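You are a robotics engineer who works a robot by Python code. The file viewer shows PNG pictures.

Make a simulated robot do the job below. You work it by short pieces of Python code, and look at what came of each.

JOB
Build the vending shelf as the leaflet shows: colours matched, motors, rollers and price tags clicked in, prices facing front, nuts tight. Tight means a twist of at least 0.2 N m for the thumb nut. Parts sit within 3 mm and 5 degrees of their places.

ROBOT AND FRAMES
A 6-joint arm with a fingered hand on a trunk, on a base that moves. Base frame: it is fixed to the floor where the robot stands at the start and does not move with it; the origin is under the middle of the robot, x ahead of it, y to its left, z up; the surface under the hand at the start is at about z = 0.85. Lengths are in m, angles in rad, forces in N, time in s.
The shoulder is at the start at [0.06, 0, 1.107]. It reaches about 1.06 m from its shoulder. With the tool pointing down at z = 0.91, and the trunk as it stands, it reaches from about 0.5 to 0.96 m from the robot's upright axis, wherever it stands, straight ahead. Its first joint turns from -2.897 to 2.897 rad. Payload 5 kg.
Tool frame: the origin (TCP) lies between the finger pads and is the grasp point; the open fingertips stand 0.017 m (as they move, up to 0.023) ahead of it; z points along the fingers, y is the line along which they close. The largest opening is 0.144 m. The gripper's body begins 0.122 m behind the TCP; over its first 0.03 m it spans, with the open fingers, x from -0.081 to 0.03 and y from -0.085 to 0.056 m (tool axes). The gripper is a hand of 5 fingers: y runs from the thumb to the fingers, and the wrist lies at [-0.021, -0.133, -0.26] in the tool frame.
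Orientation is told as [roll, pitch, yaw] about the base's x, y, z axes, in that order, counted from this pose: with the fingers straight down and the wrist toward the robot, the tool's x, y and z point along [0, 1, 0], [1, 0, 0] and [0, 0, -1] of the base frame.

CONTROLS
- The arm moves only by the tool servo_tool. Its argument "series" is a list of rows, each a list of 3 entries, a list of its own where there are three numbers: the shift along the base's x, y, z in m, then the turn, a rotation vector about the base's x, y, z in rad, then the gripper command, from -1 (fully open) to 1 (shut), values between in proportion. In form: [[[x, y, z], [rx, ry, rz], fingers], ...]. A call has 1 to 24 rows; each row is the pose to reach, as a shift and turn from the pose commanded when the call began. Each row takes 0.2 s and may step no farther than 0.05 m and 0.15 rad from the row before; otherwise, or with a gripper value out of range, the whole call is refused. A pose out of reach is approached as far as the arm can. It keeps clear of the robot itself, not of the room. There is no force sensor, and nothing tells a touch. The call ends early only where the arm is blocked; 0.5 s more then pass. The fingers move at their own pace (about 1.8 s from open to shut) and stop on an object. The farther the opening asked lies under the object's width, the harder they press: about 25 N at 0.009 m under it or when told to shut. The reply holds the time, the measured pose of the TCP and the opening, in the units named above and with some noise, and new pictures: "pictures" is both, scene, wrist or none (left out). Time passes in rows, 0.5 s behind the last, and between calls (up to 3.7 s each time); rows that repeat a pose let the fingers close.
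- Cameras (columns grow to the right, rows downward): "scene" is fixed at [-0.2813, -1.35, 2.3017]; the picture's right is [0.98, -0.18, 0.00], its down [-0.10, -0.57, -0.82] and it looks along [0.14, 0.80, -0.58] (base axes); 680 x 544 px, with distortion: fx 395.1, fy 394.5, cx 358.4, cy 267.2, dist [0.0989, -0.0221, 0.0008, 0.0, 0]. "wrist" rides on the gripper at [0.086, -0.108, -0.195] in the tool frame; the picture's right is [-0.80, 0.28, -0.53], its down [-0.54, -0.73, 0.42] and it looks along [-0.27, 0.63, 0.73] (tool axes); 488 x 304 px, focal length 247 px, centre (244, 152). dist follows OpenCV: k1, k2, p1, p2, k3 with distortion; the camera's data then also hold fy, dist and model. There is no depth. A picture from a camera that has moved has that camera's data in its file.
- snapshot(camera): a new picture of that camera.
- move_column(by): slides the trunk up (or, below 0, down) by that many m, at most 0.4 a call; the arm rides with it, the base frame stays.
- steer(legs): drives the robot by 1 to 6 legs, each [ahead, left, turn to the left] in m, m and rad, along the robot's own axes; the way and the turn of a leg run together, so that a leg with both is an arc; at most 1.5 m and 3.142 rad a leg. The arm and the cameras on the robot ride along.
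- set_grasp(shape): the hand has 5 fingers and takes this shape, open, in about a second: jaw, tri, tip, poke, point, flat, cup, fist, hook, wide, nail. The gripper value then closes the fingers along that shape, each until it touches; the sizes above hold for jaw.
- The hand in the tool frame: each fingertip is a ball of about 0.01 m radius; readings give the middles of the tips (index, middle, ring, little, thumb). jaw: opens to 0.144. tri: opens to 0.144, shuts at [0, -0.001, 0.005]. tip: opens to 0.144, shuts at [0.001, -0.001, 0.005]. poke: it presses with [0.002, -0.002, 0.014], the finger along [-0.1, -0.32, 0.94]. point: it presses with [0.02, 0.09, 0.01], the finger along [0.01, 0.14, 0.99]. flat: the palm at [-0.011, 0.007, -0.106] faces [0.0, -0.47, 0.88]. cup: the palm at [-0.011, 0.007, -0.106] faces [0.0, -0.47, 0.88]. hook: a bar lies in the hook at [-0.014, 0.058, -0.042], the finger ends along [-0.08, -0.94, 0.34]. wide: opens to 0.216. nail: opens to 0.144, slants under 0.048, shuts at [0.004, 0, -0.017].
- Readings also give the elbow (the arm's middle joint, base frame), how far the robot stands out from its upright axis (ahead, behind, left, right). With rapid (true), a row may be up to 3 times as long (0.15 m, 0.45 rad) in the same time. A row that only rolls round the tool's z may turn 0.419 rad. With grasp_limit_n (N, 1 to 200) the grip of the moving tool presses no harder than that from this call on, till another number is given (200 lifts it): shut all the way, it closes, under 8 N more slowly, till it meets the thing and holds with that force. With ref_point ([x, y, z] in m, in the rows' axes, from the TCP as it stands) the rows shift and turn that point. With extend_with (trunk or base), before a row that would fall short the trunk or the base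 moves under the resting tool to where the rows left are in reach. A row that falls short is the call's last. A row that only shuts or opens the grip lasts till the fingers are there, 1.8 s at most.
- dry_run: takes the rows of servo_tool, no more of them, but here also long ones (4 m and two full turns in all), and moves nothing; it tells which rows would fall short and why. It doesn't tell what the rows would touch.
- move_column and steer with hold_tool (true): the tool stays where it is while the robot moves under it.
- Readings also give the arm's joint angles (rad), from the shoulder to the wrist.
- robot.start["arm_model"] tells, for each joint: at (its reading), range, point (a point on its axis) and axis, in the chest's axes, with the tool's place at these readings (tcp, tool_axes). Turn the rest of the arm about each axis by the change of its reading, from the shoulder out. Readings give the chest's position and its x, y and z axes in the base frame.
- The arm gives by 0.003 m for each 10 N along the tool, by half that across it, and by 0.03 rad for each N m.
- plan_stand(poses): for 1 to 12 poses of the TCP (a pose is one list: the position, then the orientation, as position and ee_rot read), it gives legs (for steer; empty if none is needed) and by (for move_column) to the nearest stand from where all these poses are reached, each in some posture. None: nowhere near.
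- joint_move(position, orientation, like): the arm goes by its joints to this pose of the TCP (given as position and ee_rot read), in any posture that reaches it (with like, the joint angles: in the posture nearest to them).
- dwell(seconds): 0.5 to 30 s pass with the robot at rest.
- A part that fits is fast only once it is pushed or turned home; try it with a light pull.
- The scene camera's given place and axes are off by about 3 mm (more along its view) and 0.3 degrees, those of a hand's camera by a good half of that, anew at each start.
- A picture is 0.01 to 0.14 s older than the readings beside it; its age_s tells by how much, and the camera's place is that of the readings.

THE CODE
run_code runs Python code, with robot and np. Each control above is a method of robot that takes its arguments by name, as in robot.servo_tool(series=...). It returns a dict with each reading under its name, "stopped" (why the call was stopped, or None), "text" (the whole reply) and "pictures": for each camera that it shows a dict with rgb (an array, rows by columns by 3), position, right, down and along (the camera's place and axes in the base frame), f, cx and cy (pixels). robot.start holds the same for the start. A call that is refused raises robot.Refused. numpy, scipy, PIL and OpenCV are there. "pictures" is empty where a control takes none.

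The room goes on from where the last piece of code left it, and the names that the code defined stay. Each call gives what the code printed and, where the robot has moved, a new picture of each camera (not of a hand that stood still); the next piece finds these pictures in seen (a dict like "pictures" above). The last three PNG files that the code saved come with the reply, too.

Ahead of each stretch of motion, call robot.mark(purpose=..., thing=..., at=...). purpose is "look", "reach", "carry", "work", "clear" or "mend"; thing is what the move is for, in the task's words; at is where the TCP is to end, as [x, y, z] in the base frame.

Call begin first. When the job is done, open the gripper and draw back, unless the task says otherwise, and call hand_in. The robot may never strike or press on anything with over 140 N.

Request:
begin()

```text
The code runs in /workdir/runs/start0.
time_s: 0.0
position: [0.2493, -0.4255, 1.067]
ee_rot: [0.001, 0.0, 0.0]
gripper_width: 0.1437
shape: jaw
fingertips: [[0.0094, 0.0813, 0.0042], [-0.0161, 0.0817, 0.0065], [-0.0395, 0.0828, -0.0009], [-0.0608, 0.08, -0.0253], [-0.0002, -0.083, 0.003]]
joint angles: [1.443, 0.058, 0.0, 1.934, 0.318, 1.375, -2.128]
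elbow: [0.0718, -0.0581, 1.4587]
trunk travel left (down, up): [-0.516, 0.074]
robot x, y, heading: [-0.0024, 0.0004, 0.004]
stands out: [0.358, 0.319, 0.319, 0.514]
chest position: [-0.0001, -0.0007, 1.1075]
chest axes: [[1.0, 0.0, 0.0001], [0.0, 1.0, 0.0007], [-0.0001, -0.0007, 1.0]]
at 0 s; pictures: scene, wrist
```

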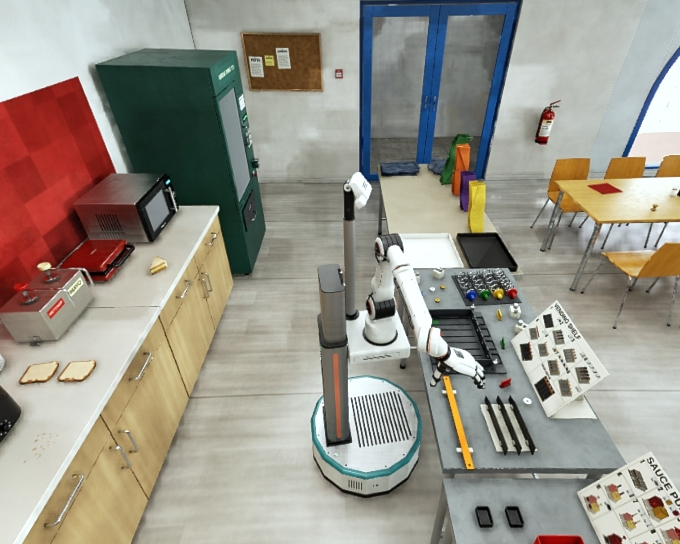

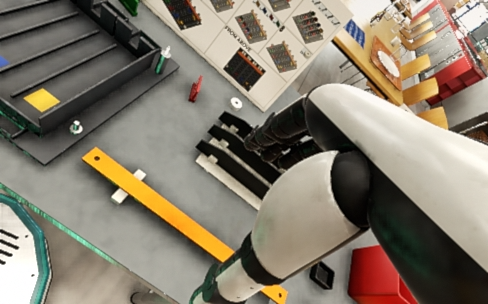

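```python
from PIL import Image
import cv2, json
print(robot.start.keys())
for k,v in robot.start.items():
    if k!='pictures': print(k, v)
P=robot.start['pictures']
for c in P:
    print(c,{k:v for k,v in P[c].items() if k!='rgb'})
def save(img,name,box=None,s=1):
    im=Image.fromarray(img)
    if box: im=im.crop(box)
    if s!=1: im=im.resize((int(im.width*s),int(im.height*s)),Image.LANCZOS)
    im.save(name)
save(P['scene']['rgb'],'a.png',(400,240,640,490),5)
save(P['wrist']['rgb'],'b.png',None,3)
import os; print(os.getcwd(), os.listdir('.'))
```

```text
dict_keys(['stopped', 'text', 'time_s', 'position', 'ee_rot', 'gripper_width', 'shape', 'fingertips', 'joint angles', 'elbow', 'trunk travel left (down, up)', 'robot x, y, heading', 'stands out', 'chest position', 'chest axes', 'pictures', 'arm_model'])
stopped None
text time_s: 0.0
position: [0.2493, -0.4255, 1.067]
ee_rot: [0.001, 0.0, 0.0]
gripper_width: 0.1437
shape: jaw
fingertips: [[0.0094, 0.0813, 0.0042], [-0.0161, 0.0817, 0.0065], [-0.0395, 0.0828, -0.0009], [-0.0608, 0.08, -0.0253], [-0.0002, -0.083, 0.003]]
joint angles: [1.443, 0.058, 0.0, 1.934, 0.318, 1.375, -2.128]
elbow: [0.0718, -0.0581, 1.4587]
trunk travel left (down, up): [-0.516, 0.074]
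robot x, y, heading: [-0.0024, 0.0004, 0.004]
stands out: [0.358, 0.319, 0.319, 0.514]
chest position: [-0.0001, -0.0007, 1.1075]
chest axes: [[1.0, 0.0, 0.0001], [0.0, 1.0, 0.0007], [-0.0001, -0.0007, 1.0]]
time_s 0.0
position [0.2493, -0.4255, 1.067]
ee_rot [0.001, 0.0, 0.0]
gripper_width 0.1437
shape jaw
fingertips [[0.0094, 0.0813, 0.0042], [-0.0161, 0.0817, 0.0065], [-0.0395, 0.0828, -0.0009], [-0.0608, 0.08, -0.0253], [-0.0002, -0.083, 0.003]]
joint angles [1.443, 0.058, 0.0, 1.934, 0.318, 1.375, -2.128]
elbow [0.0718, -0.0581, 1.4587]
trunk travel left (down, up) [-0.516, 0.074]
robot x, y, heading [-0.0024, 0.0004, 0.004]
stands out [0.358, 0.319, 0.319, 0.514]
chest position [-0.0001, -0.0007, 1.1075]
chest axes [[1.0, 0.0, 0.0001], [0.0, 1.0, 0.0007], [-0.0001, -0.0007, 1.0]]
arm_model {'at': [1.44339, 0.0569, 0.0, 1.934, 0.31713, 1.37549, -2.12738], 'range': [[-2.86234, 2.86234], [-1.46608, 2.05949], [0.0, 0.0], [0.03491, 2.56563], [-2.86234, 2.86234], [-2.86234, 2.86234], [-3.00197, 3.00197]], 'point': [[0.0601, 0.0007, -0.1714], [0.0601, 0.0008, 0.0002], [0.0609, -0.0051, 0.1062], [0.0677, -0.0577, 0.3512], [0.0849, -0.1924, 0.3335], [0.1173, -0.4452, 0.2199], [0.1594, -0.4452, 0.164]], 'axis': [[-0.0001, -0.0007, -1.0], [0.9919, 0.127, -0.0002], [0.0, 0.0, 0.0], [0.9919, 0.127, -0.0002], [0.1159, -0.906, -0.4072], [0.8881, -0.4577, 0.0428], [0.6014, -0.0007, -0.7989]], 'slides': [False, False, False, False, False, False, False], 'tcp': [0.2505, -0.4241, -0.0404], 'tool_axes': [[0.0003, 1.0, -0.0006], [1.0, -0.0003, -0.0005], [-0.0005, -0.0006, -1.0]]}
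scene {'position': array([-0.2813, -1.35  ,  2.3017]), 'right': array([ 0.9842, -0.1769,  0.    ]), 'down': array([-0.1024, -0.5694, -0.8157]), 'along': array([ 0.1443,  0.8028, -0.5785]), 'f': 395.1, 'cx': 358.4, 'cy': 267.2, 'fy': 394.5, 'dist': array([ 0.0989, -0.0221,  0.0008,  0.    ,  0.    ]), 'model': 'radial', 'age_s': 0.088}
wrist {'position': array([ 0.1412, -0.3387,  1.2604]), 'right': array([ 0.2849, -0.7958,  0.5344]), 'down': array([-0.7251, -0.5435, -0.4228]), 'along': array([ 0.6269, -0.267 , -0.7319]), 'f': 246.8, 'cx': 244.0, 'cy': 152.0, 'age_s': 0.015}
/workdir/runs/start0 ['now.json', '.link', '.new', 'a.png', '.mark', '.shown', 'printed.txt', 'pics', 'b.png']
at 0 s; pictures: a.png, b.png
```

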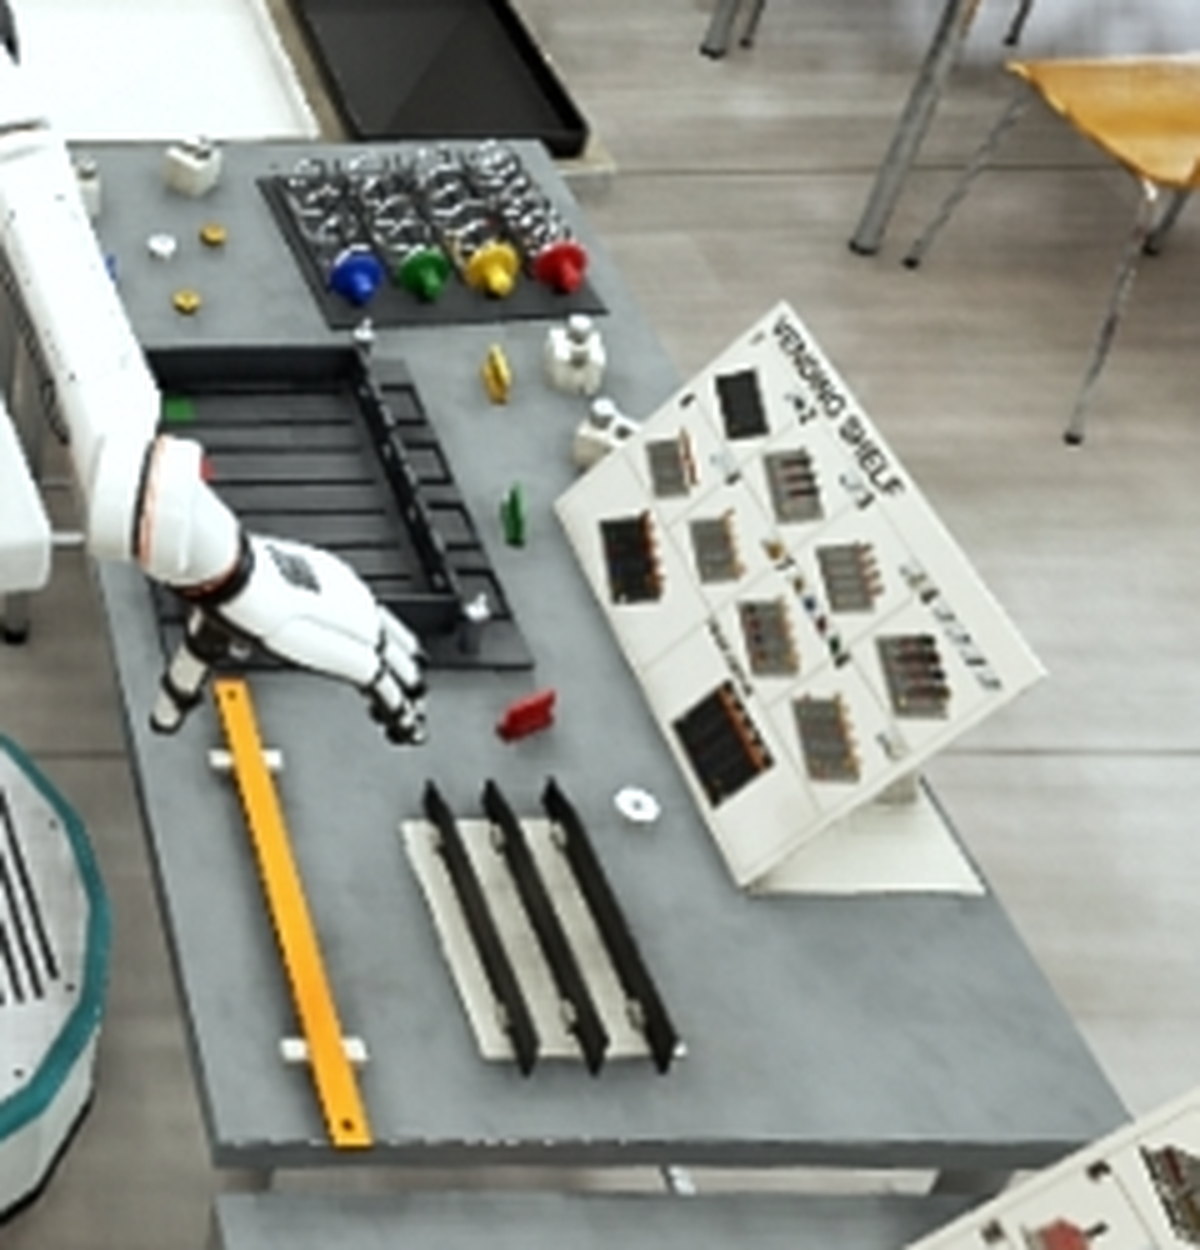

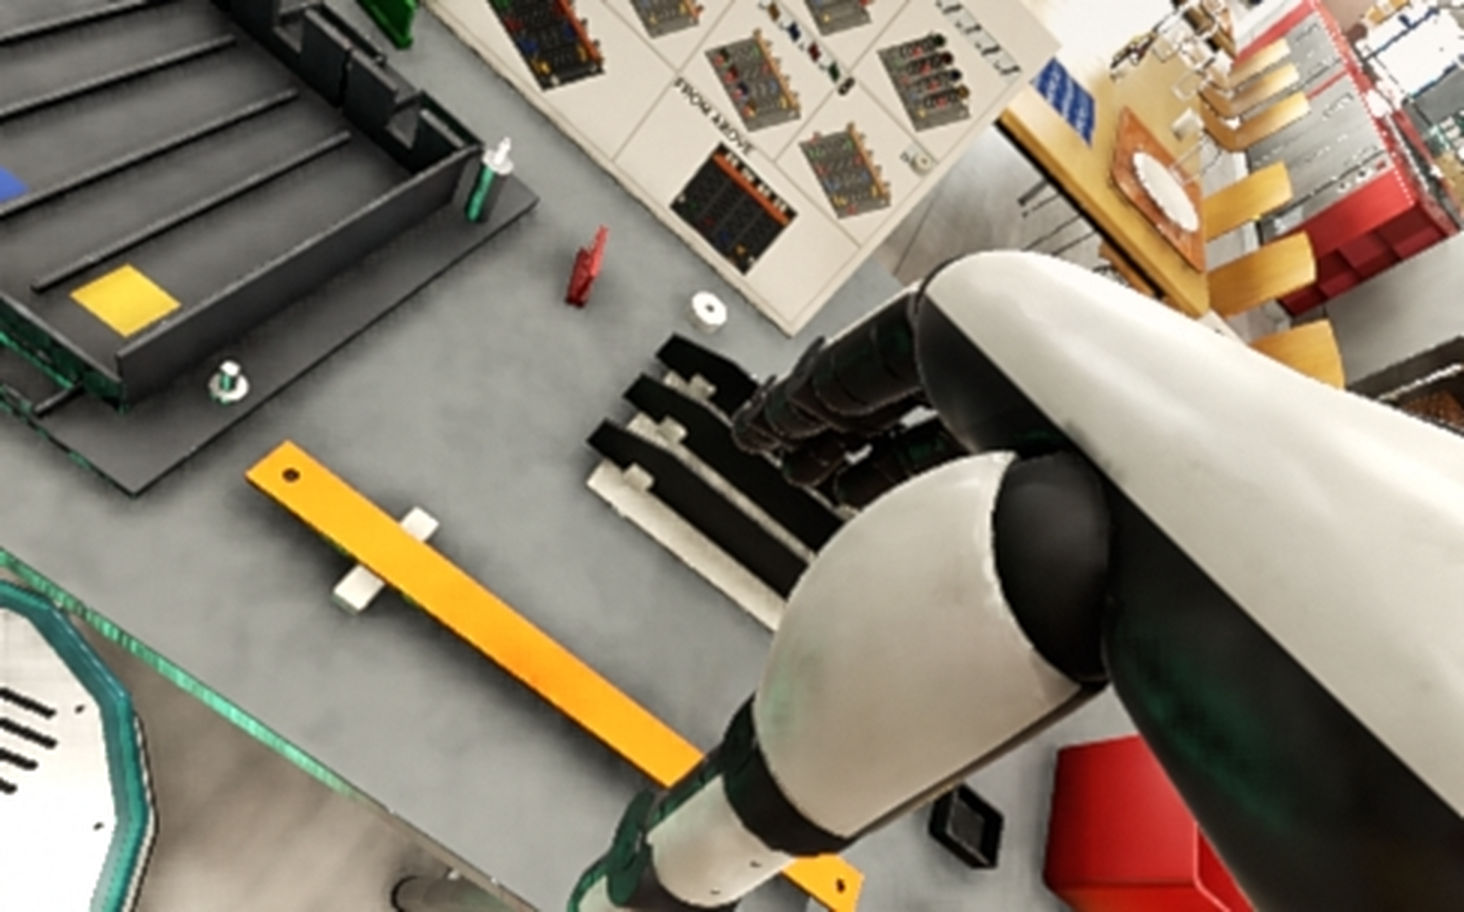

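```python
from scipy.spatial.transform import Rotation as Rot
from PIL import ImageDraw
np.set_printoptions(precision=4,suppress=True,linewidth=160)
def camR(c): return np.array([c['right'],c['down'],c['along']],float)
def proj(c,X):
    X=np.asarray(X,float); sh=X.shape[:-1]
    Y=(X.reshape(-1,3)-np.asarray(c['position']))@camR(c).T
    x=Y[:,0]/Y[:,2]; y=Y[:,1]/Y[:,2]
    if 'dist' in c and c['dist'] is not None:
        k1,k2,p1,p2,k3=c['dist']; r2=x*x+y*y
        d=1+k1*r2+k2*r2**2+k3*r2**3
        x,y=x*d+2*p1*x*y+p2*(r2+2*x*x), y*d+p1*(r2+2*y*y)+2*p2*x*y
    u=c['f']*x+c['cx']; v=c.get('fy',c['f'])*y+c['cy']
    u=np.where(Y[:,2]>0,u,-1e4); v=np.where(Y[:,2]>0,v,-1e4)
    return np.stack([u,v],-1).reshape(sh+(2,))
def ray(c,uv):
    u,v=uv
    x=(u-c['cx'])/c['f']; y=(v-c['cy'])/c.get('fy',c['f'])
    if 'dist' in c and c['dist'] is not None:
        K=np.array([[c['f'],0,c['cx']],[0,c.get('fy',c['f']),c['cy']],[0,0,1.]])
        x,y=cv2.undistortPoints(np.array([[[u,v]]],float),K,np.array(c['dist'],float)).ravel()
    d=camR(c).T@np.array([x,y,1.]); return d/np.linalg.norm(d)
def unproj(c,uv,z):
    d=ray(c,uv); p=np.asarray(c['position'],float)
    return p+d*(z-p[2])/d[2]
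def tri(obs):
    A=np.zeros((3,3));b=np.zeros(3)
    for c,uv in obs:
        d=ray(c,uv);M=np.eye(3)-np.outer(d,d);A+=M;b+=M@np.asarray(c['position'])
    X=np.linalg.solve(A,b)
    return X,[np.round(proj(c,X)-np.array(uv),1) for c,uv in obs]
def rect(c,o,ex,ey,w,h,res):
    # plane image: origin o is top-left
    U,V=np.meshgrid(np.arange(int(w/res))*res,np.arange(int(h/res))*res)
    X=np.asarray(o)+U[...,None]*np.asarray(ex)+V[...,None]*np.asarray(ey)
    uv=proj(c,X).astype(np.float32)
    return cv2.remap(c['rgb'],uv[...,0],uv[...,1],cv2.INTER_CUBIC)
def top(c,x0,x1,y0,y1,z,res=0.001,name=None,grid=0.05):
    # view from robot: up = +x, right = -y
    img=rect(c,[x1,y1,z],[0,-1,0],[-1,0,0],y1-y0,x1-x0,res)
    im=Image.fromarray(img); d=ImageDraw.Draw(im,'RGBA')
    if grid:
        for x in np.arange(np.ceil(x0/grid)*grid,x1,grid):
            v=(x1-x)/res; d.line([(0,v),(im.width,v)],fill=(0,255,255,70)); d.text((2,v-11),'%.3f'%x,fill=(255,0,255,255))
        for y in np.arange(np.ceil(y0/grid)*grid,y1,grid):
            u=(y1-y)/res; d.line([(u,0),(u,im.height)],fill=(0,255,255,70)); d.text((u+2,2),'%.3f'%y,fill=(255,0,255,255))
    if name: im.save(name)
    return im
S0=P['scene'];W0=P['wrist']
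top(S0,0.1,0.9,-0.8,0.7,0.85,0.001,'a.png',0.1)
top(W0,0.1,0.9,-0.8,0.7,0.85,0.001,'b.png',0.1)
```

```text
at 0 s; pictures: a.png, b.png
```

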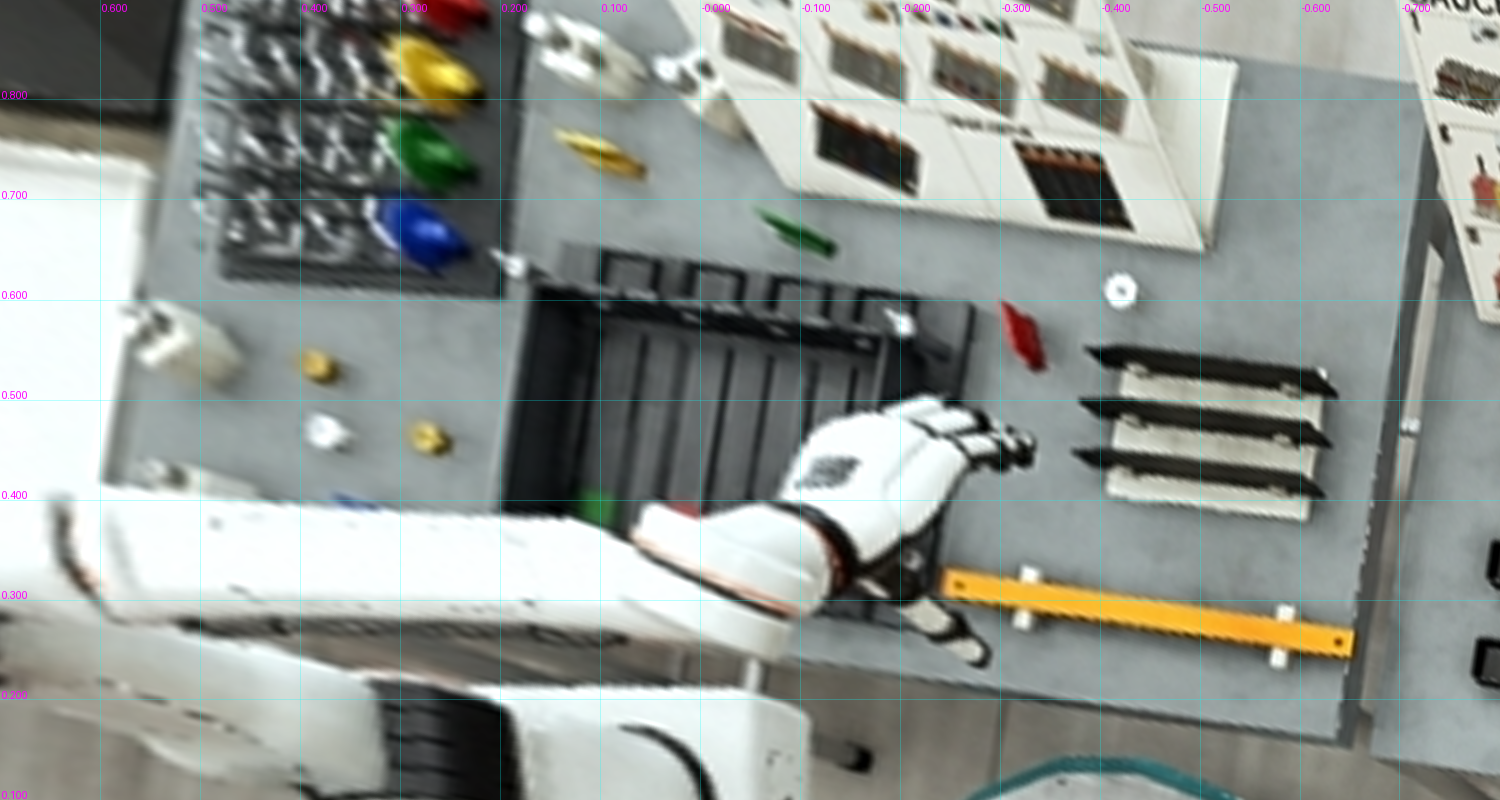

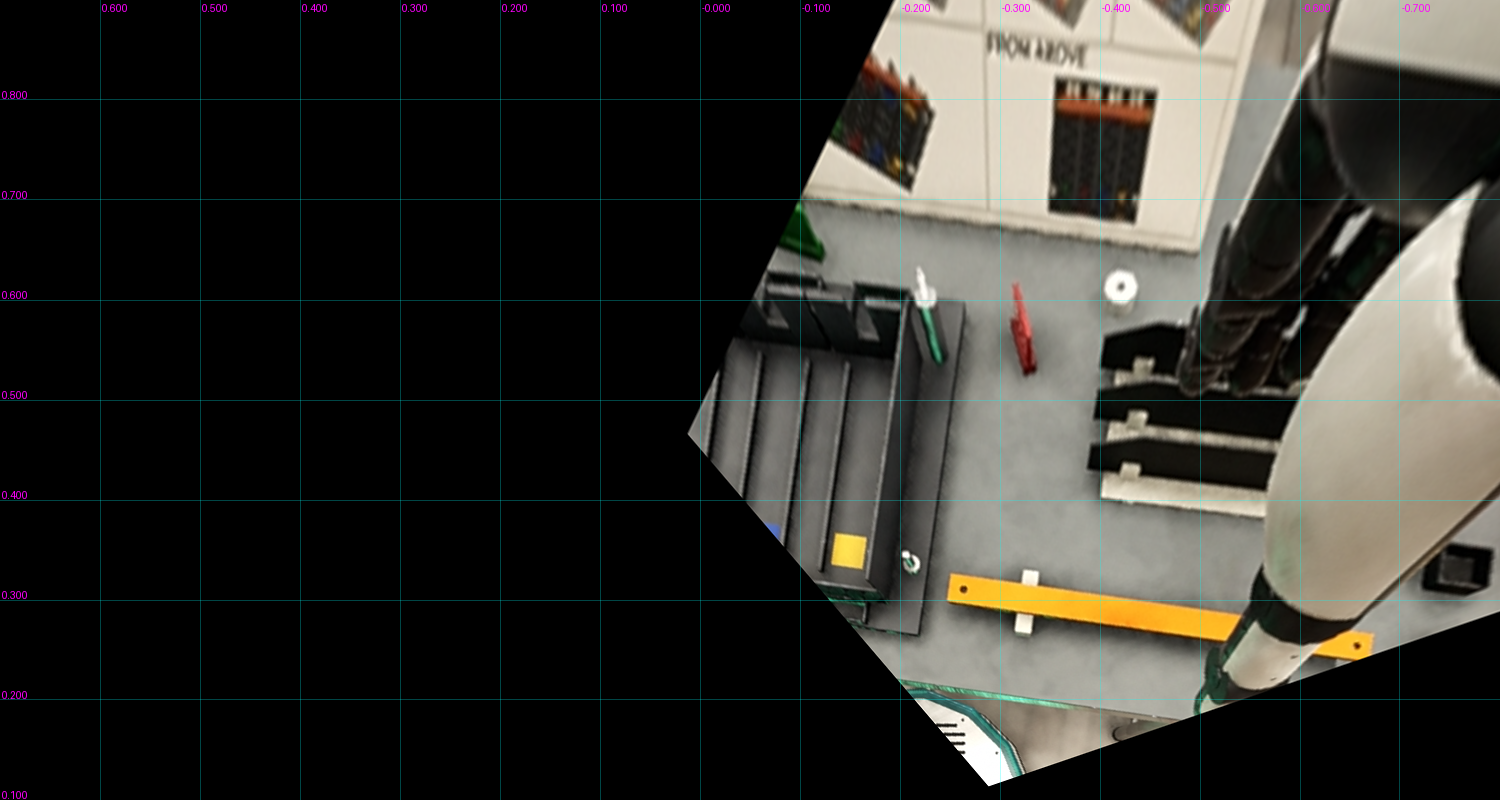

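```python
print(tri([(S0,(609.4,374.4)),(W0,(353.3,15))]))
print(tri([(S0,(548.4,417.6)),(W0,(263.3,111.7))]))
def snap(cam,n=1):
    cs=[robot.snapshot(camera=cam)['pictures'][cam] for i in range(n)]
    c=dict(cs[-1]); c['rgb']=np.clip(np.mean([k['rgb'].astype(float) for k in cs],0)+.5,0,255).astype(np.uint8)
    for k in ['position','right','down','along']: c[k]=np.mean([np.array(q[k]) for q in cs],0)
    c['all']=cs
    return c
S0=snap('scene',4)
print([np.abs(k['rgb'].astype(float)-S0['rgb']).mean() for k in S0['all']])
TR,_=tri([(S0,(609.4,374.4)),(W0,(353.3,15))]); BR,_=tri([(S0,(548.4,417.6)),(W0,(263.3,111.7))])
TL=unproj(S0,(556.6,300.4),TR[2]); BL=unproj(S0,(511.2,341),BR[2])
print(TL,TR,BL,BR)
ex=(TR-TL);w=np.linalg.norm(ex);ex/=w; ey=(BL-TL);h=np.linalg.norm(ey);ey/=h
Image.fromarray(rect(S0,TL,ex,ey,w,h,0.0004)).save('a.png')
Image.fromarray(rect(W0,TL,ex,ey,w,h,0.0004)).save('b.png')
print(w,h,ex,ey)
```

```text
(array([ 0.8056, -0.5234,  1.1083]), [array([ 0.1, -0.8]), array([-0.3,  1.4])])
(array([ 0.6581, -0.5013,  0.8409]), [array([ 0.1, -0.2]), array([-0.1,  0.4])])
[np.float64(0.49173875432525954), np.float64(0.49066104382929643), np.float64(0.4912458549596309), np.float64(0.49232626874279123)]
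[ 0.8621 -0.1124  1.1083] [ 0.8056 -0.5234  1.1083] [ 0.7208 -0.0847  0.8409] [ 0.6581 -0.5013  0.8409]
0.4148208986366432 0.30378073560691304 [-0.1363 -0.9907  0.    ] [-0.4651  0.0913 -0.8805]
at 0 s; pictures: a.png, b.png
```

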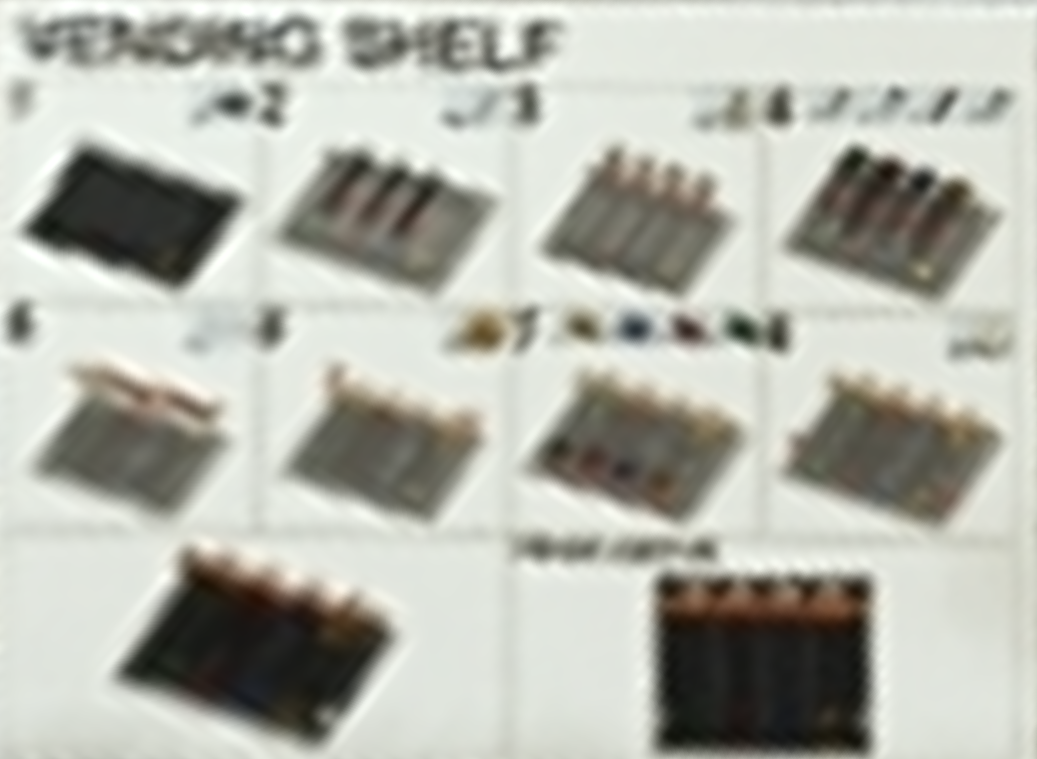

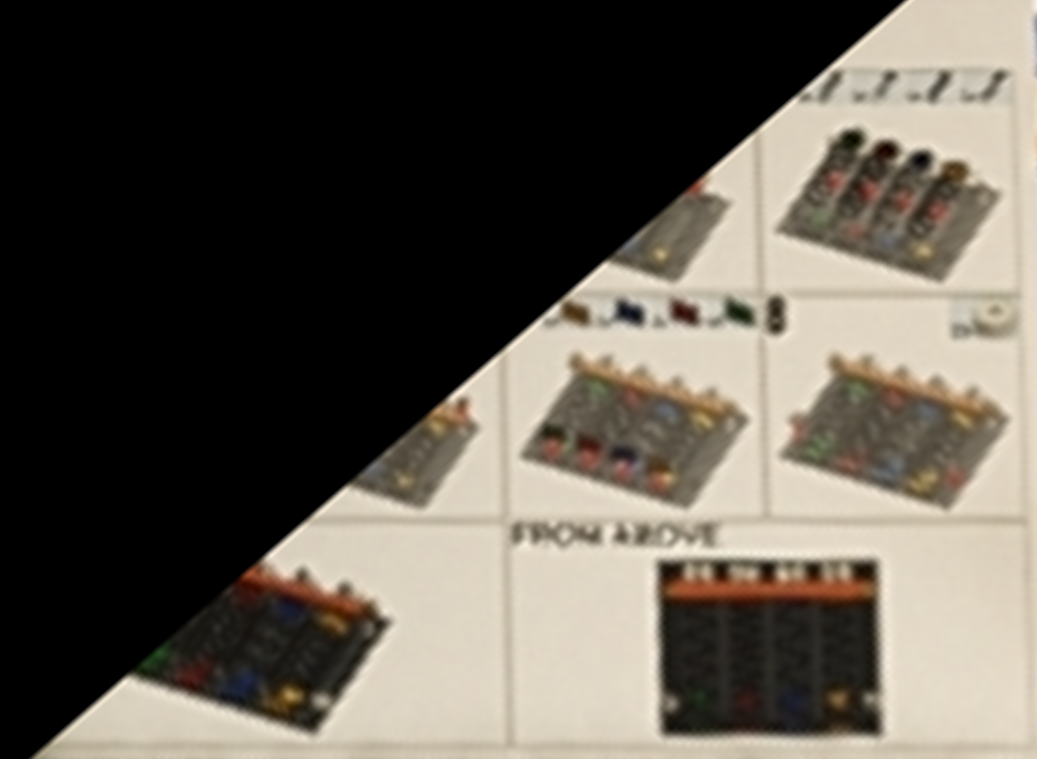

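```python
import time
AM=robot.start['arm_model']
q0=np.array(AM['at']);QR=np.array(AM['range']);PT=np.array(AM['point']);AX=np.array(AM['axis'])
TCP0=np.array(AM['tcp']);TA0=np.array(AM['tool_axes']).T
u_,_,v_=np.linalg.svd(TA0);TA0=u_@v_
R0=np.array([[0,1,0],[1,0,0],[0,0,-1.]]).T
def rv(v): return Rot.from_rotvec(v).as_matrix()
def Rz(a): return rv([0,0,a])
def eul2R(e): return Rot.from_euler('xyz',e).as_matrix()@R0
def R2eul(R): return Rot.from_matrix(R@R0.T).as_euler('xyz')
def fk(q,full=False):
    R=np.eye(3);t=np.zeros(3);pts=[];axs=[]
    for i in range(7):
        pts.append(R@PT[i]+t)
        if i==2: axs.append(np.zeros(3));continue
        a=AX[i]/np.linalg.norm(AX[i]);axs.append(R@a)
        Ri=rv(a*(q[i]-q0[i]));ti=PT[i]-Ri@PT[i]
        t=R@ti+t;R=R@Ri
    if full: return R@TCP0+t,R@TA0,np.array(pts),np.array(axs)
    return R@TCP0+t,R@TA0
def ik(p,R,q,it=60):
    q=np.array(q,float)
    for k in range(it):
        pp,RR,pts,axs=fk(q,True)
        e=np.r_[p-pp,0.3*Rot.from_matrix(R@RR.T).as_rotvec()]
        if np.linalg.norm(e)<1e-5: break
        J=np.array([np.r_[np.cross(axs[i],pp-pts[i]),0.3*axs[i]] for i in range(7)]).T
        dq=J.T@np.linalg.solve(J@J.T+1e-5*np.eye(6),e)
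        m=np.abs(dq).max()
        if m>0.3:dq*=0.3/m
        q=np.clip(q+dq,QR[:,0],QR[:,1])
    return q,np.linalg.norm(e)
for uv in [(190,400),(232,290),(140,520),(250,275)]: print(uv,unproj(S0,uv,0))
for uv in [(218,207),(160,310),(100,415),(25,540)]: print(uv,unproj(S0,uv,0.9))
for uv in [(443,468),(626,464),(414,268),(509,268)]: print('table',unproj(S0,uv,0.845))
# reach map
rng=np.random.default_rng(0)
def allik(p,R,n=25):
    sols=[]
    for i in range(n):
        q=rng.uniform(QR[:,0],QR[:,1]); q[0]=-np.arctan2(p[1],p[0]-0.06)+rng.normal()*0.3; q[1]=rng.uniform(0,1);q[3]=rng.uniform(.8,2.2)
        q,e=ik(p,R,q,40)
        if e<1e-4 and not any(np.abs(q-s).max()<0.02 for s in sols): sols.append(q)
    return sols
for yaw in [0,-0.8,-1.57,-2.3,0.8,1.57,2.3,3.14]:
    for r in [0.45,0.6,0.8]:
        s=allik(np.array([r,0,0.89-1.1075]),eul2R([0,0,yaw]),10)
        print(yaw,r,[np.round(k[[0,1,3,4,5,6]],2).tolist() for k in s])
```

```text
(190, 400) [-1.092   0.5267  0.    ]
(232, 290) [-0.9193  1.6925  0.    ]
(140, 520) [-1.2105 -0.1706  0.    ]
(250, 275) [-0.7683  1.9018  0.    ]
(218, 207) [-0.8513  1.5745  0.9   ]
(160, 310) [-1.0178  0.3987  0.9   ]
(100, 415) [-1.099  -0.2071  0.9   ]
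(25, 540) [-1.1612 -0.6156  0.9   ]
table [ 0.1616 -0.6323  0.845 ]
table [ 0.8188 -0.7151  0.845 ]
table [0.4276 0.6005 0.845 ]
table [1.0101 0.4964 0.845 ]
0 0.45 []
0 0.6 [[0.05, 0.23, 2.23, 0.7, 0.06, -0.77], [0.05, 0.23, 2.23, -2.41, -0.06, 2.4]]
0 0.8 [[0.04, 0.68, 1.52, -0.01, 0.35, -0.19]]
-0.8 0.45 []
-0.8 0.6 [[-0.18, 0.3, 2.13, -1.26, 0.7, 1.68], [-0.18, 0.3, 2.13, 2.25, -0.7, -1.1]]
-0.8 0.8 [[-0.13, 0.75, 1.39, -1.02, 0.87, 1.23], [-0.13, 0.75, 1.39, 2.58, -0.87, -1.46]]
-1.57 0.45 [[-0.35, 0.19, 2.28, 2.77, -1.23, -0.4], [-0.35, 0.19, 2.28, -1.05, 1.23, 2.06]]
-1.57 0.6 [[-0.25, 0.51, 1.8, 2.81, -1.33, -0.54], [-0.25, 0.51, 1.8, -1.07, 1.33, 1.85]]
-1.57 0.8 [[-0.18, 1.07, 0.82, -1.16, 1.7, 1.39]]
-2.3 0.45 [[-0.24, 0.38, 2.01, -0.83, 1.58, 2.26]]
-2.3 0.6 [[-0.18, 0.72, 1.45, -0.96, 1.83, 2.03]]
-2.3 0.8 []
0.8 0.45 [[0.34, 0.05, 2.46, 0.92, 0.76, -2.27], [0.34, 0.05, 2.46, -1.83, -0.76, 1.27]]
0.8 0.6 [[0.24, 0.38, 2.01, -1.93, -0.76, 1.5], [0.24, 0.38, 2.01, 0.82, 0.76, -2.04]]
0.8 0.8 [[0.17, 0.85, 1.21, 0.49, 0.96, -1.67], [0.17, 0.85, 1.21, -2.14, -0.96, 1.98]]
1.57 0.45 [[0.32, 0.28, 2.15, 0.37, 1.25, -2.7], [0.32, 0.28, 2.15, -2.08, -1.25, 1.13]]
1.57 0.6 [[0.23, 0.6, 1.65, -2.06, -1.38, 1.36], [0.23, 0.6, 1.65, 0.3, 1.38, -2.57]]
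1.57 0.8 []
2.3 0.45 [[0.17, 0.43, 1.92, -2.27, -1.6, 0.94]]
2.3 0.6 [[0.13, 0.79, 1.32, -2.14, -1.88, 1.19]]
2.3 0.8 []
3.14 0.45 [[-0.04, 0.48, 1.85, -2.57, -1.76, 0.57]]
3.14 0.6 [[-0.03, 0.86, 1.2, -2.38, -2.14, 0.77], [-0.03, 0.86, 1.2, -0.72, 2.14, 2.43]]
3.14 0.8 []
at 0 s; pictures: none, as the robot has not moved
```

```python
rs=[robot.snapshot(camera='wrist') for i in range(6)]
print(rs[0]['text'])
for r in rs: print({k:r[k] for k in r if k in('time_s','position','ee_rot','gripper_width')}, r['pictures']['wrist']['position'], r['pictures']['wrist']['along'])
print([m for m in dir(robot) if not m.startswith('_')])
r=robot.dry_run(series=[[[0.1,0,0],[0,0,0],-1]]); print(r)
```

```text
taken
{} [ 0.1412 -0.3387  1.2604] [ 0.6269 -0.267  -0.7319]
{} [ 0.1412 -0.3387  1.2604] [ 0.6269 -0.267  -0.7319]
{} [ 0.1412 -0.3387  1.2604] [ 0.6269 -0.267  -0.7319]
{} [ 0.1412 -0.3387  1.2604] [ 0.6269 -0.267  -0.7319]
{} [ 0.1412 -0.3387  1.2604] [ 0.6269 -0.267  -0.7319]
{} [ 0.1412 -0.3387  1.2604] [ 0.6269 -0.267  -0.7319]
['Refused', 'start']
{'stopped': None, 'text': 'every row is in reach\nfingertips at the last pose, as now bent (base frame): [[0.431, -0.416, 1.061], [0.432, -0.441, 1.06], [0.433, -0.464, 1.066], [0.43, -0.486, 1.092], [0.267, -0.425, 1.064]]', 'every row is in reach': '', 'fingertips at the last pose, as now bent (base frame)': [[0.431, -0.416, 1.061], [0.432, -0.441, 1.06], [0.433, -0.464, 1.066], [0.43, -0.486, 1.092], [0.267, -0.425, 1.064]], 'pictures': {}}
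at 0 s; pictures: scene, wrist
```

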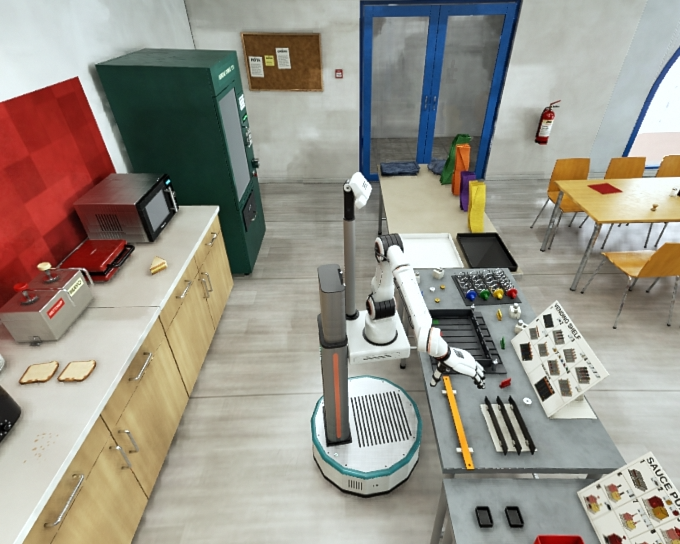

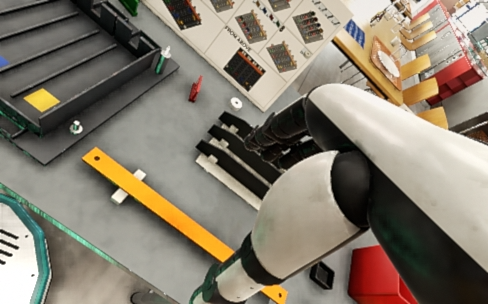

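```python
from scipy.spatial.transform import Slerp
import pickle
CP=np.array([0.086,-0.108,-0.195])
def orth(M):
    u,_,v=np.linalg.svd(M);return u@v
CRt=orth(camR(W0)@eul2R([0.0005,0,0]))   # rows: right, down, along in tool axes
print(CRt)
def camof(p,R):
    M=CRt@R.T
    return dict(position=p+R@CP,right=M[0],down=M[1],along=M[2],f=246.8,cx=244.,cy=152.)
HM=np.array([(243,140),(305,95),(320,84),(345,85),(488,145),(488,304),(410,304),(368,228),(290,283),(250,290),(245,304),(190,304),(200,280),(215,262),(250,235),(255,205),(280,175),(260,160)])
LF=dict(o=TL,ex=ex,ey=ey)
def preview(p,R):
    c=camof(np.array(p,float),R)
    U,V=np.meshgrid(np.arange(488),np.arange(304))
    D=np.stack([(U-244)/246.8,(V-152)/246.8,np.ones_like(U,float)],-1)@camR(c)
    o=c['position']
    t=(0.85-o[2])/D[...,2]; t=np.where(t>0,t,5)
    X=o+D*t[...,None]
    n=np.cross(LF['ex'],LF['ey']); t2=((LF['o']-o)@n)/(D@n); X2=o+D*t2[...,None]
    a=(X2-LF['o'])@LF['ex'];b=(X2-LF['o'])@LF['ey']
    m=(t2>0)&(a>0)&(a<0.42)&(b>0)&(b<0.3)
    X[m]=X2[m]
    uv=proj(S0,X).astype(np.float32)
    img=cv2.remap(S0['rgb'],uv[...,0],uv[...,1],cv2.INTER_LINEAR)
    ov=img.copy();cv2.fillPoly(ov,[HM],(255,0,255));
    return (img*0.5+ov*0.5).astype(np.uint8)
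def tile(imgs,name,n=2,s=1):
    imgs=[np.array(i) for i in imgs]
    h=max(i.shape[0] for i in imgs);w=max(i.shape[1] for i in imgs)
    rows=(len(imgs)+n-1)//n
    out=np.zeros((rows*h,n*w,3),np.uint8)
    for k,i in enumerate(imgs): out[(k//n)*h:(k//n)*h+i.shape[0],(k%n)*w:(k%n)*w+i.shape[1]]=i[...,:3]
    save(out,name,None,s)
C=[([0.55,-0.48,1.05],[0,-0.3,0]),([0.6,-0.45,1.0],[0,-0.3,-0.2]),([0.58,-0.45,0.98],[0.2,-0.3,0]),([0.6,-0.35,0.97],[0,-0.2,0]),([0.58,-0.5,1.0],[-0.3,-0.5,0]),([0.58,-0.45,1.0],[-0.4,-0.5,0.2])]
tile([preview(p,eul2R(e)) for p,e in C],'a.png',3)
```

```text
[[-0.7955  0.2849 -0.5348]
 [-0.5437 -0.7251  0.4225]
 [-0.2674  0.6269  0.7318]]
at 0 s; pictures: a.png
```

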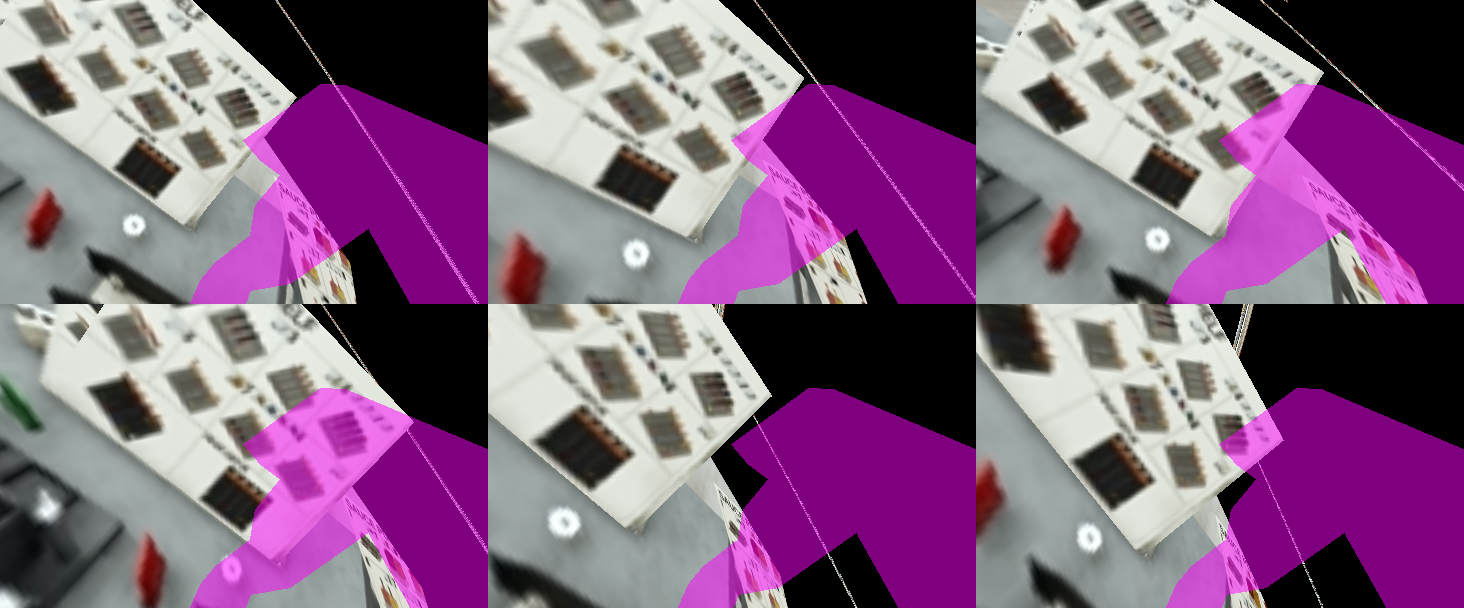

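```python
robot.mark(purpose="reach",thing="dividers (stand that reaches rack and tray)",at=[0.10,-0.625,1.067])
r=robot.steer(legs=[[-0.15,-0.2,0]])
print(r['text'])
S1=snap('scene',4)
save(S1['rgb'],'a.png',(400,240,640,490),5)
top(S1,0.15,1.0,-0.7,0.65,0.85,0.001,'b.png',0.1)
print(r.keys())
```

```text
time_s: 2.1
position: [0.0953, -0.6265, 1.0661]
ee_rot: [0.002, 0.001, -0.007]
gripper_width: 0.1437
shape: jaw
fingertips: [[0.0094, 0.0813, 0.0042], [-0.0161, 0.0817, 0.0065], [-0.0395, 0.0828, -0.0009], [-0.0608, 0.08, -0.0253], [-0.0002, -0.083, 0.003]]
joint angles: [1.443, 0.058, 0.0, 1.934, 0.316, 1.377, -2.126]
elbow: [-0.0874, -0.2585, 1.459]
trunk travel left (down, up): [-0.516, 0.074]
robot x, y, heading: [-0.1513, -0.2007, -0.007]
stands out: [0.358, 0.319, 0.319, 0.514]
chest position: [-0.1515, -0.1997, 1.1057]
chest axes: [[1.0, -0.006, 0.0002], [0.006, 1.0, 0.0008], [-0.0002, -0.0008, 1.0]]
dict_keys(['stopped', 'text', 'time_s', 'position', 'ee_rot', 'gripper_width', 'shape', 'fingertips', 'joint angles', 'elbow', 'trunk travel left (down, up)', 'robot x, y, heading', 'stands out', 'chest position', 'chest axes', 'pictures'])
at 2 s; pictures: scene, wrist, a.png, b.png
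```

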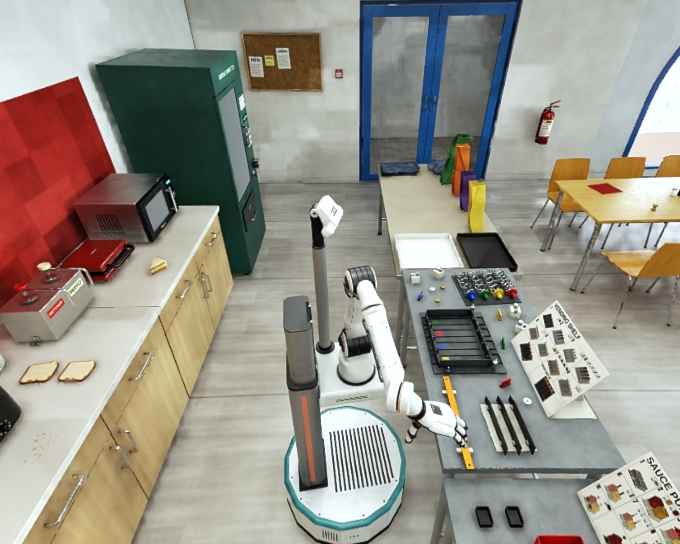

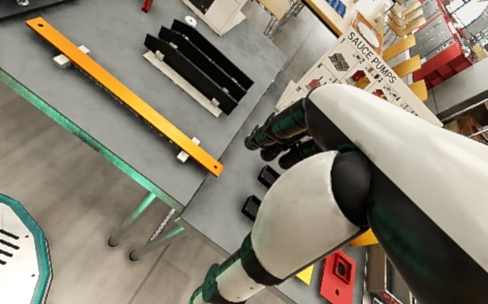

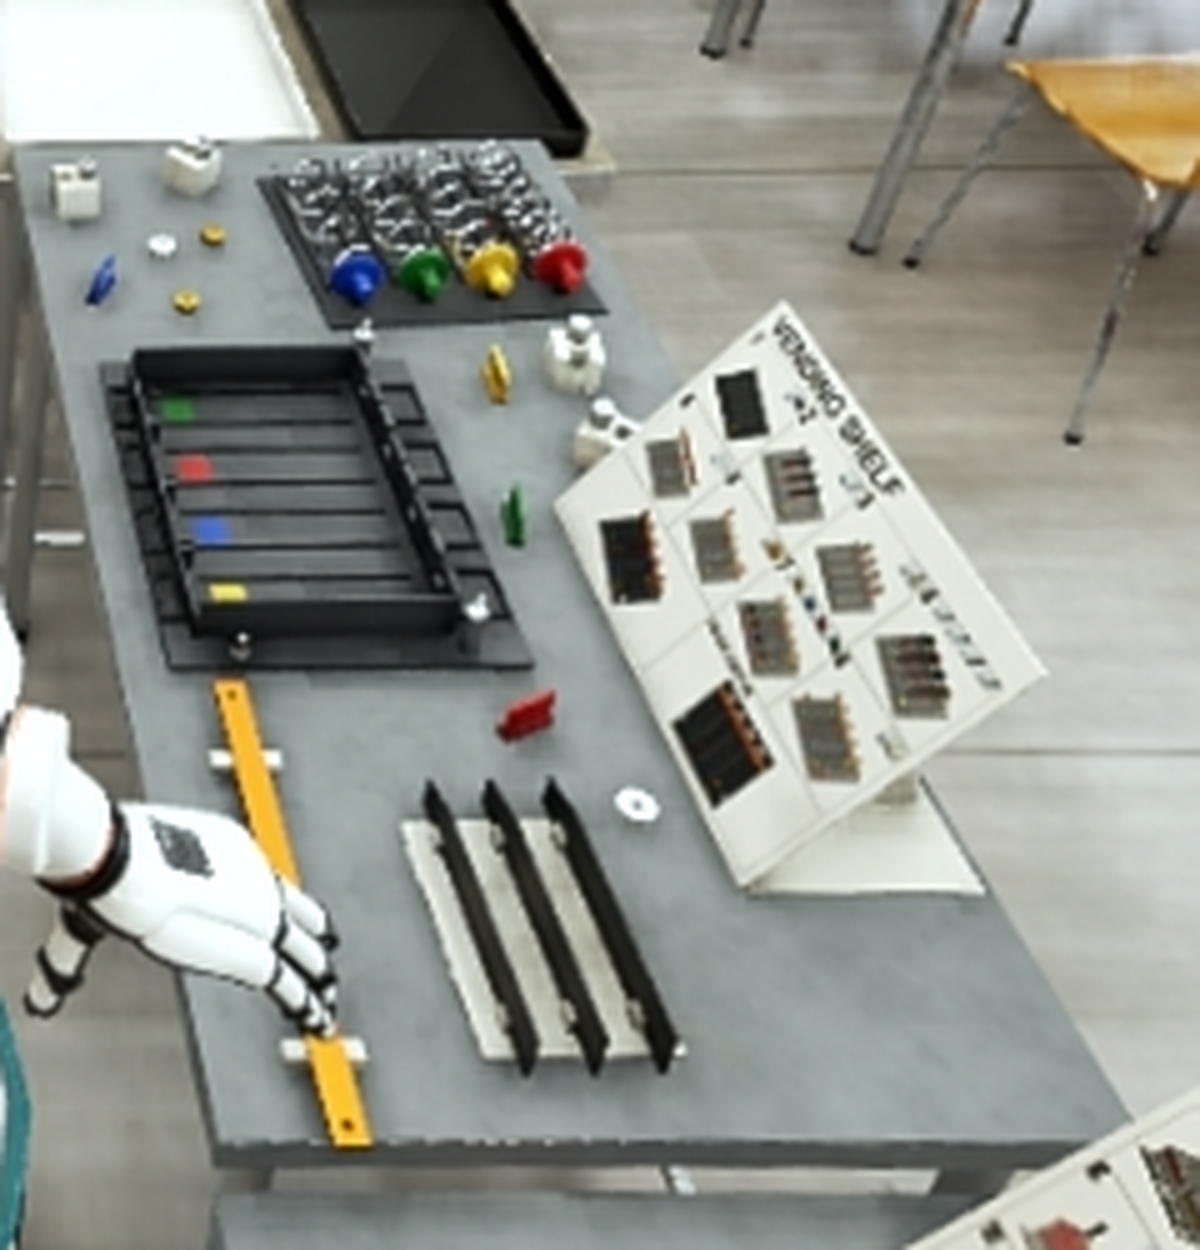

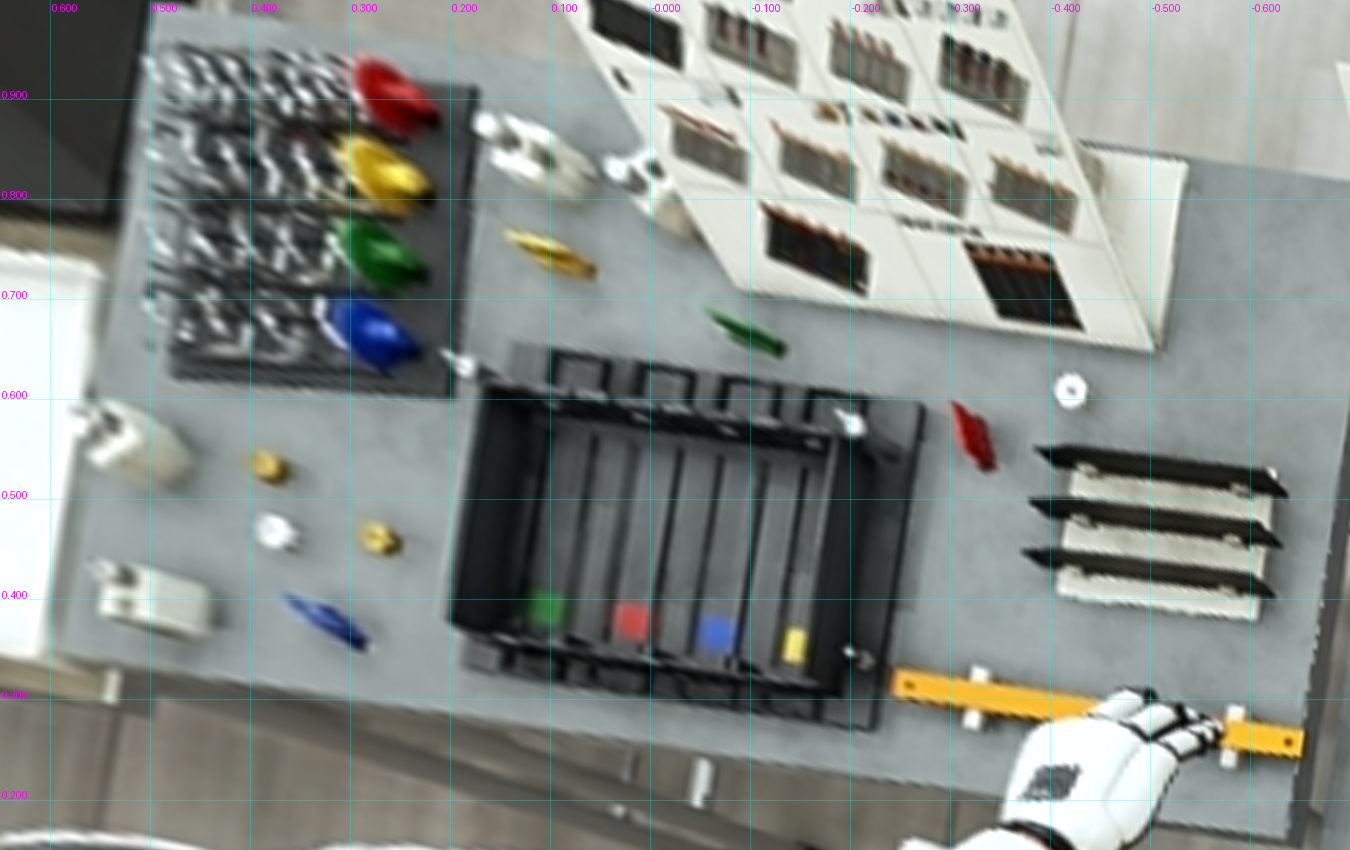

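```python
S0=S1
class St: pass
st=St(); st.log=[]; st.views={}
def sync(r):
    st.p=np.array(r['position'],float); st.R=eul2R(r['ee_rot']); st.r=r
st.g=-1.; sync(r)
def keep(name,n=3):
    c=snap('wrist',n); c.pop('all'); c['cmd']=(st.p.copy(),st.R.copy()); c['meas']=(st.r['position'],st.r['ee_rot']); st.views[name]=c
    pickle.dump(st.views,open('views.pkl','wb')); return c
st.views['w0']=W0
keep('w1')
def rotang(A,B): return np.linalg.norm(Rot.from_matrix(B@A.T).as_rotvec())
def seg(p0,Ra,g0,p1,Rb,g1,v=0.04,w=0.13,n=None,ease=False):
    p1=np.array(p1,float)
    if n is None: n=max(1,int(np.ceil(max(np.linalg.norm(p1-p0)/v,rotang(Ra,Rb)/w)-1e-6)))
    d=Rot.from_matrix(Rb@Ra.T).as_rotvec()
    return [(p0+(p1-p0)*t,rv(d*t)@Ra,g0+(g1-g0)*t) for t in np.arange(1,n+1)/n]
def path(wps,smooth=0):
    # wps: list of (p,R,g[,v[,w]]) ; None keeps
    p,R,g=st.p,st.R,st.g; rows=[]
    for w in wps:
        p1=p if w[0] is None else np.array(w[0],float); R1=R if (len(w)<2 or w[1] is None) else w[1]; g1=g if (len(w)<3 or w[2] is None) else w[2]
        rows+=seg(p,R,g,p1,R1,g1,*w[3:]); p,R,g=p1,R1,g1
    for k in range(smooth):
        al=[(st.p,st.R,st.g)]+rows; new=[]
        for i in range(1,len(al)-1):
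            a,b,c=al[i-1],al[i],al[i+1]
            d=0.25*(Rot.from_matrix(a[1]@b[1].T).as_rotvec()+Rot.from_matrix(c[1]@b[1].T).as_rotvec())
            new.append((0.25*a[0]+0.5*b[0]+0.25*c[0],rv(d)@b[1],b[2]))
        rows=new+[rows[-1]]
    return rows
def toser(rows):
    return [[(np.array(p)-st.p).tolist(),Rot.from_matrix(R@st.R.T).as_rotvec().tolist(),float(np.clip(g,-1,1))] for p,R,g in rows]
def chk(rows,verbose=True):
    # own IK along the path
    q=np.array(st.r['joint angles']); cp=np.array(st.r['chest position']); cR=orth(np.array(st.r['chest axes']).T)
    qs=[q];bad=[]
    for i,(p,R,g) in enumerate(rows):
        q,e=ik(cR.T@(p-cp),cR.T@R,q); qs.append(q)
        if e>1e-3: bad.append((i,round(e,4)))
    qs=np.array(qs)
    if verbose: print('rows',len(rows),'bad',bad,'maxdq',np.abs(np.diff(qs,axis=0)).max(0).round(2),'\n qend',q.round(2),'min|q5|',np.abs(qs[:,5]).min().round(2),'qmin',qs.min(0).round(2),'qmax',qs.max(0).round(2))
    return qs,bad
def run(rows,quiet=False,**kw):
    while rows:
        n=len(rows) if len(rows)<=24 else min(24,(len(rows)+1)//2 if len(rows)<=48 else 24)
        part,rows=rows[:n],rows[n:]
        r=robot.servo_tool(series=toser(part),**kw)
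        st.r=r; st.p,st.R,st.g=np.array(part[-1][0],float),part[-1][1],part[-1][2]
        e=np.array(r['position'])-st.p; er=Rot.from_matrix(eul2R(r['ee_rot'])@st.R.T).as_rotvec()
        st.log.append((r['time_s'],st.p.copy(),st.R.copy(),r['position'],r['ee_rot'],r['gripper_width']))
        if not quiet: print('t',r['time_s'],'pos',r['position'],'err mm',(e*1000).round(1),'rot err',er.round(3),'w',r['gripper_width'],'stopped',r['stopped'])
        if r['stopped']:
            print(r['text']); g=st.g; sync(r); st.g=g; return r
    return r
C=[([0.58,-0.43,1.03],[0,-0.3,0]),([0.6,-0.40,1.04],[-0.2,-0.3,0.]),([0.62,-0.36,1.04],[-0.2,-0.3,0]),
   ([0.45,-0.2,0.98],[-0.3,0.2,0]),([0.45,-0.2,0.98],[-0.3,0.4,0.3]),([0.42,-0.15,0.98],[0,0.3,0]),
   ([0.5,-0.15,0.98],[0,0.3,0]),([0.4,-0.1,0.97],[-0.3,0.3,-0.6]),([0.35,-0.05,0.97],[0,0,-1.2])]
tile([preview(p,eul2R(e)) for p,e in C],'a.png',3)
```

```text
at 2 s; pictures: a.png
```

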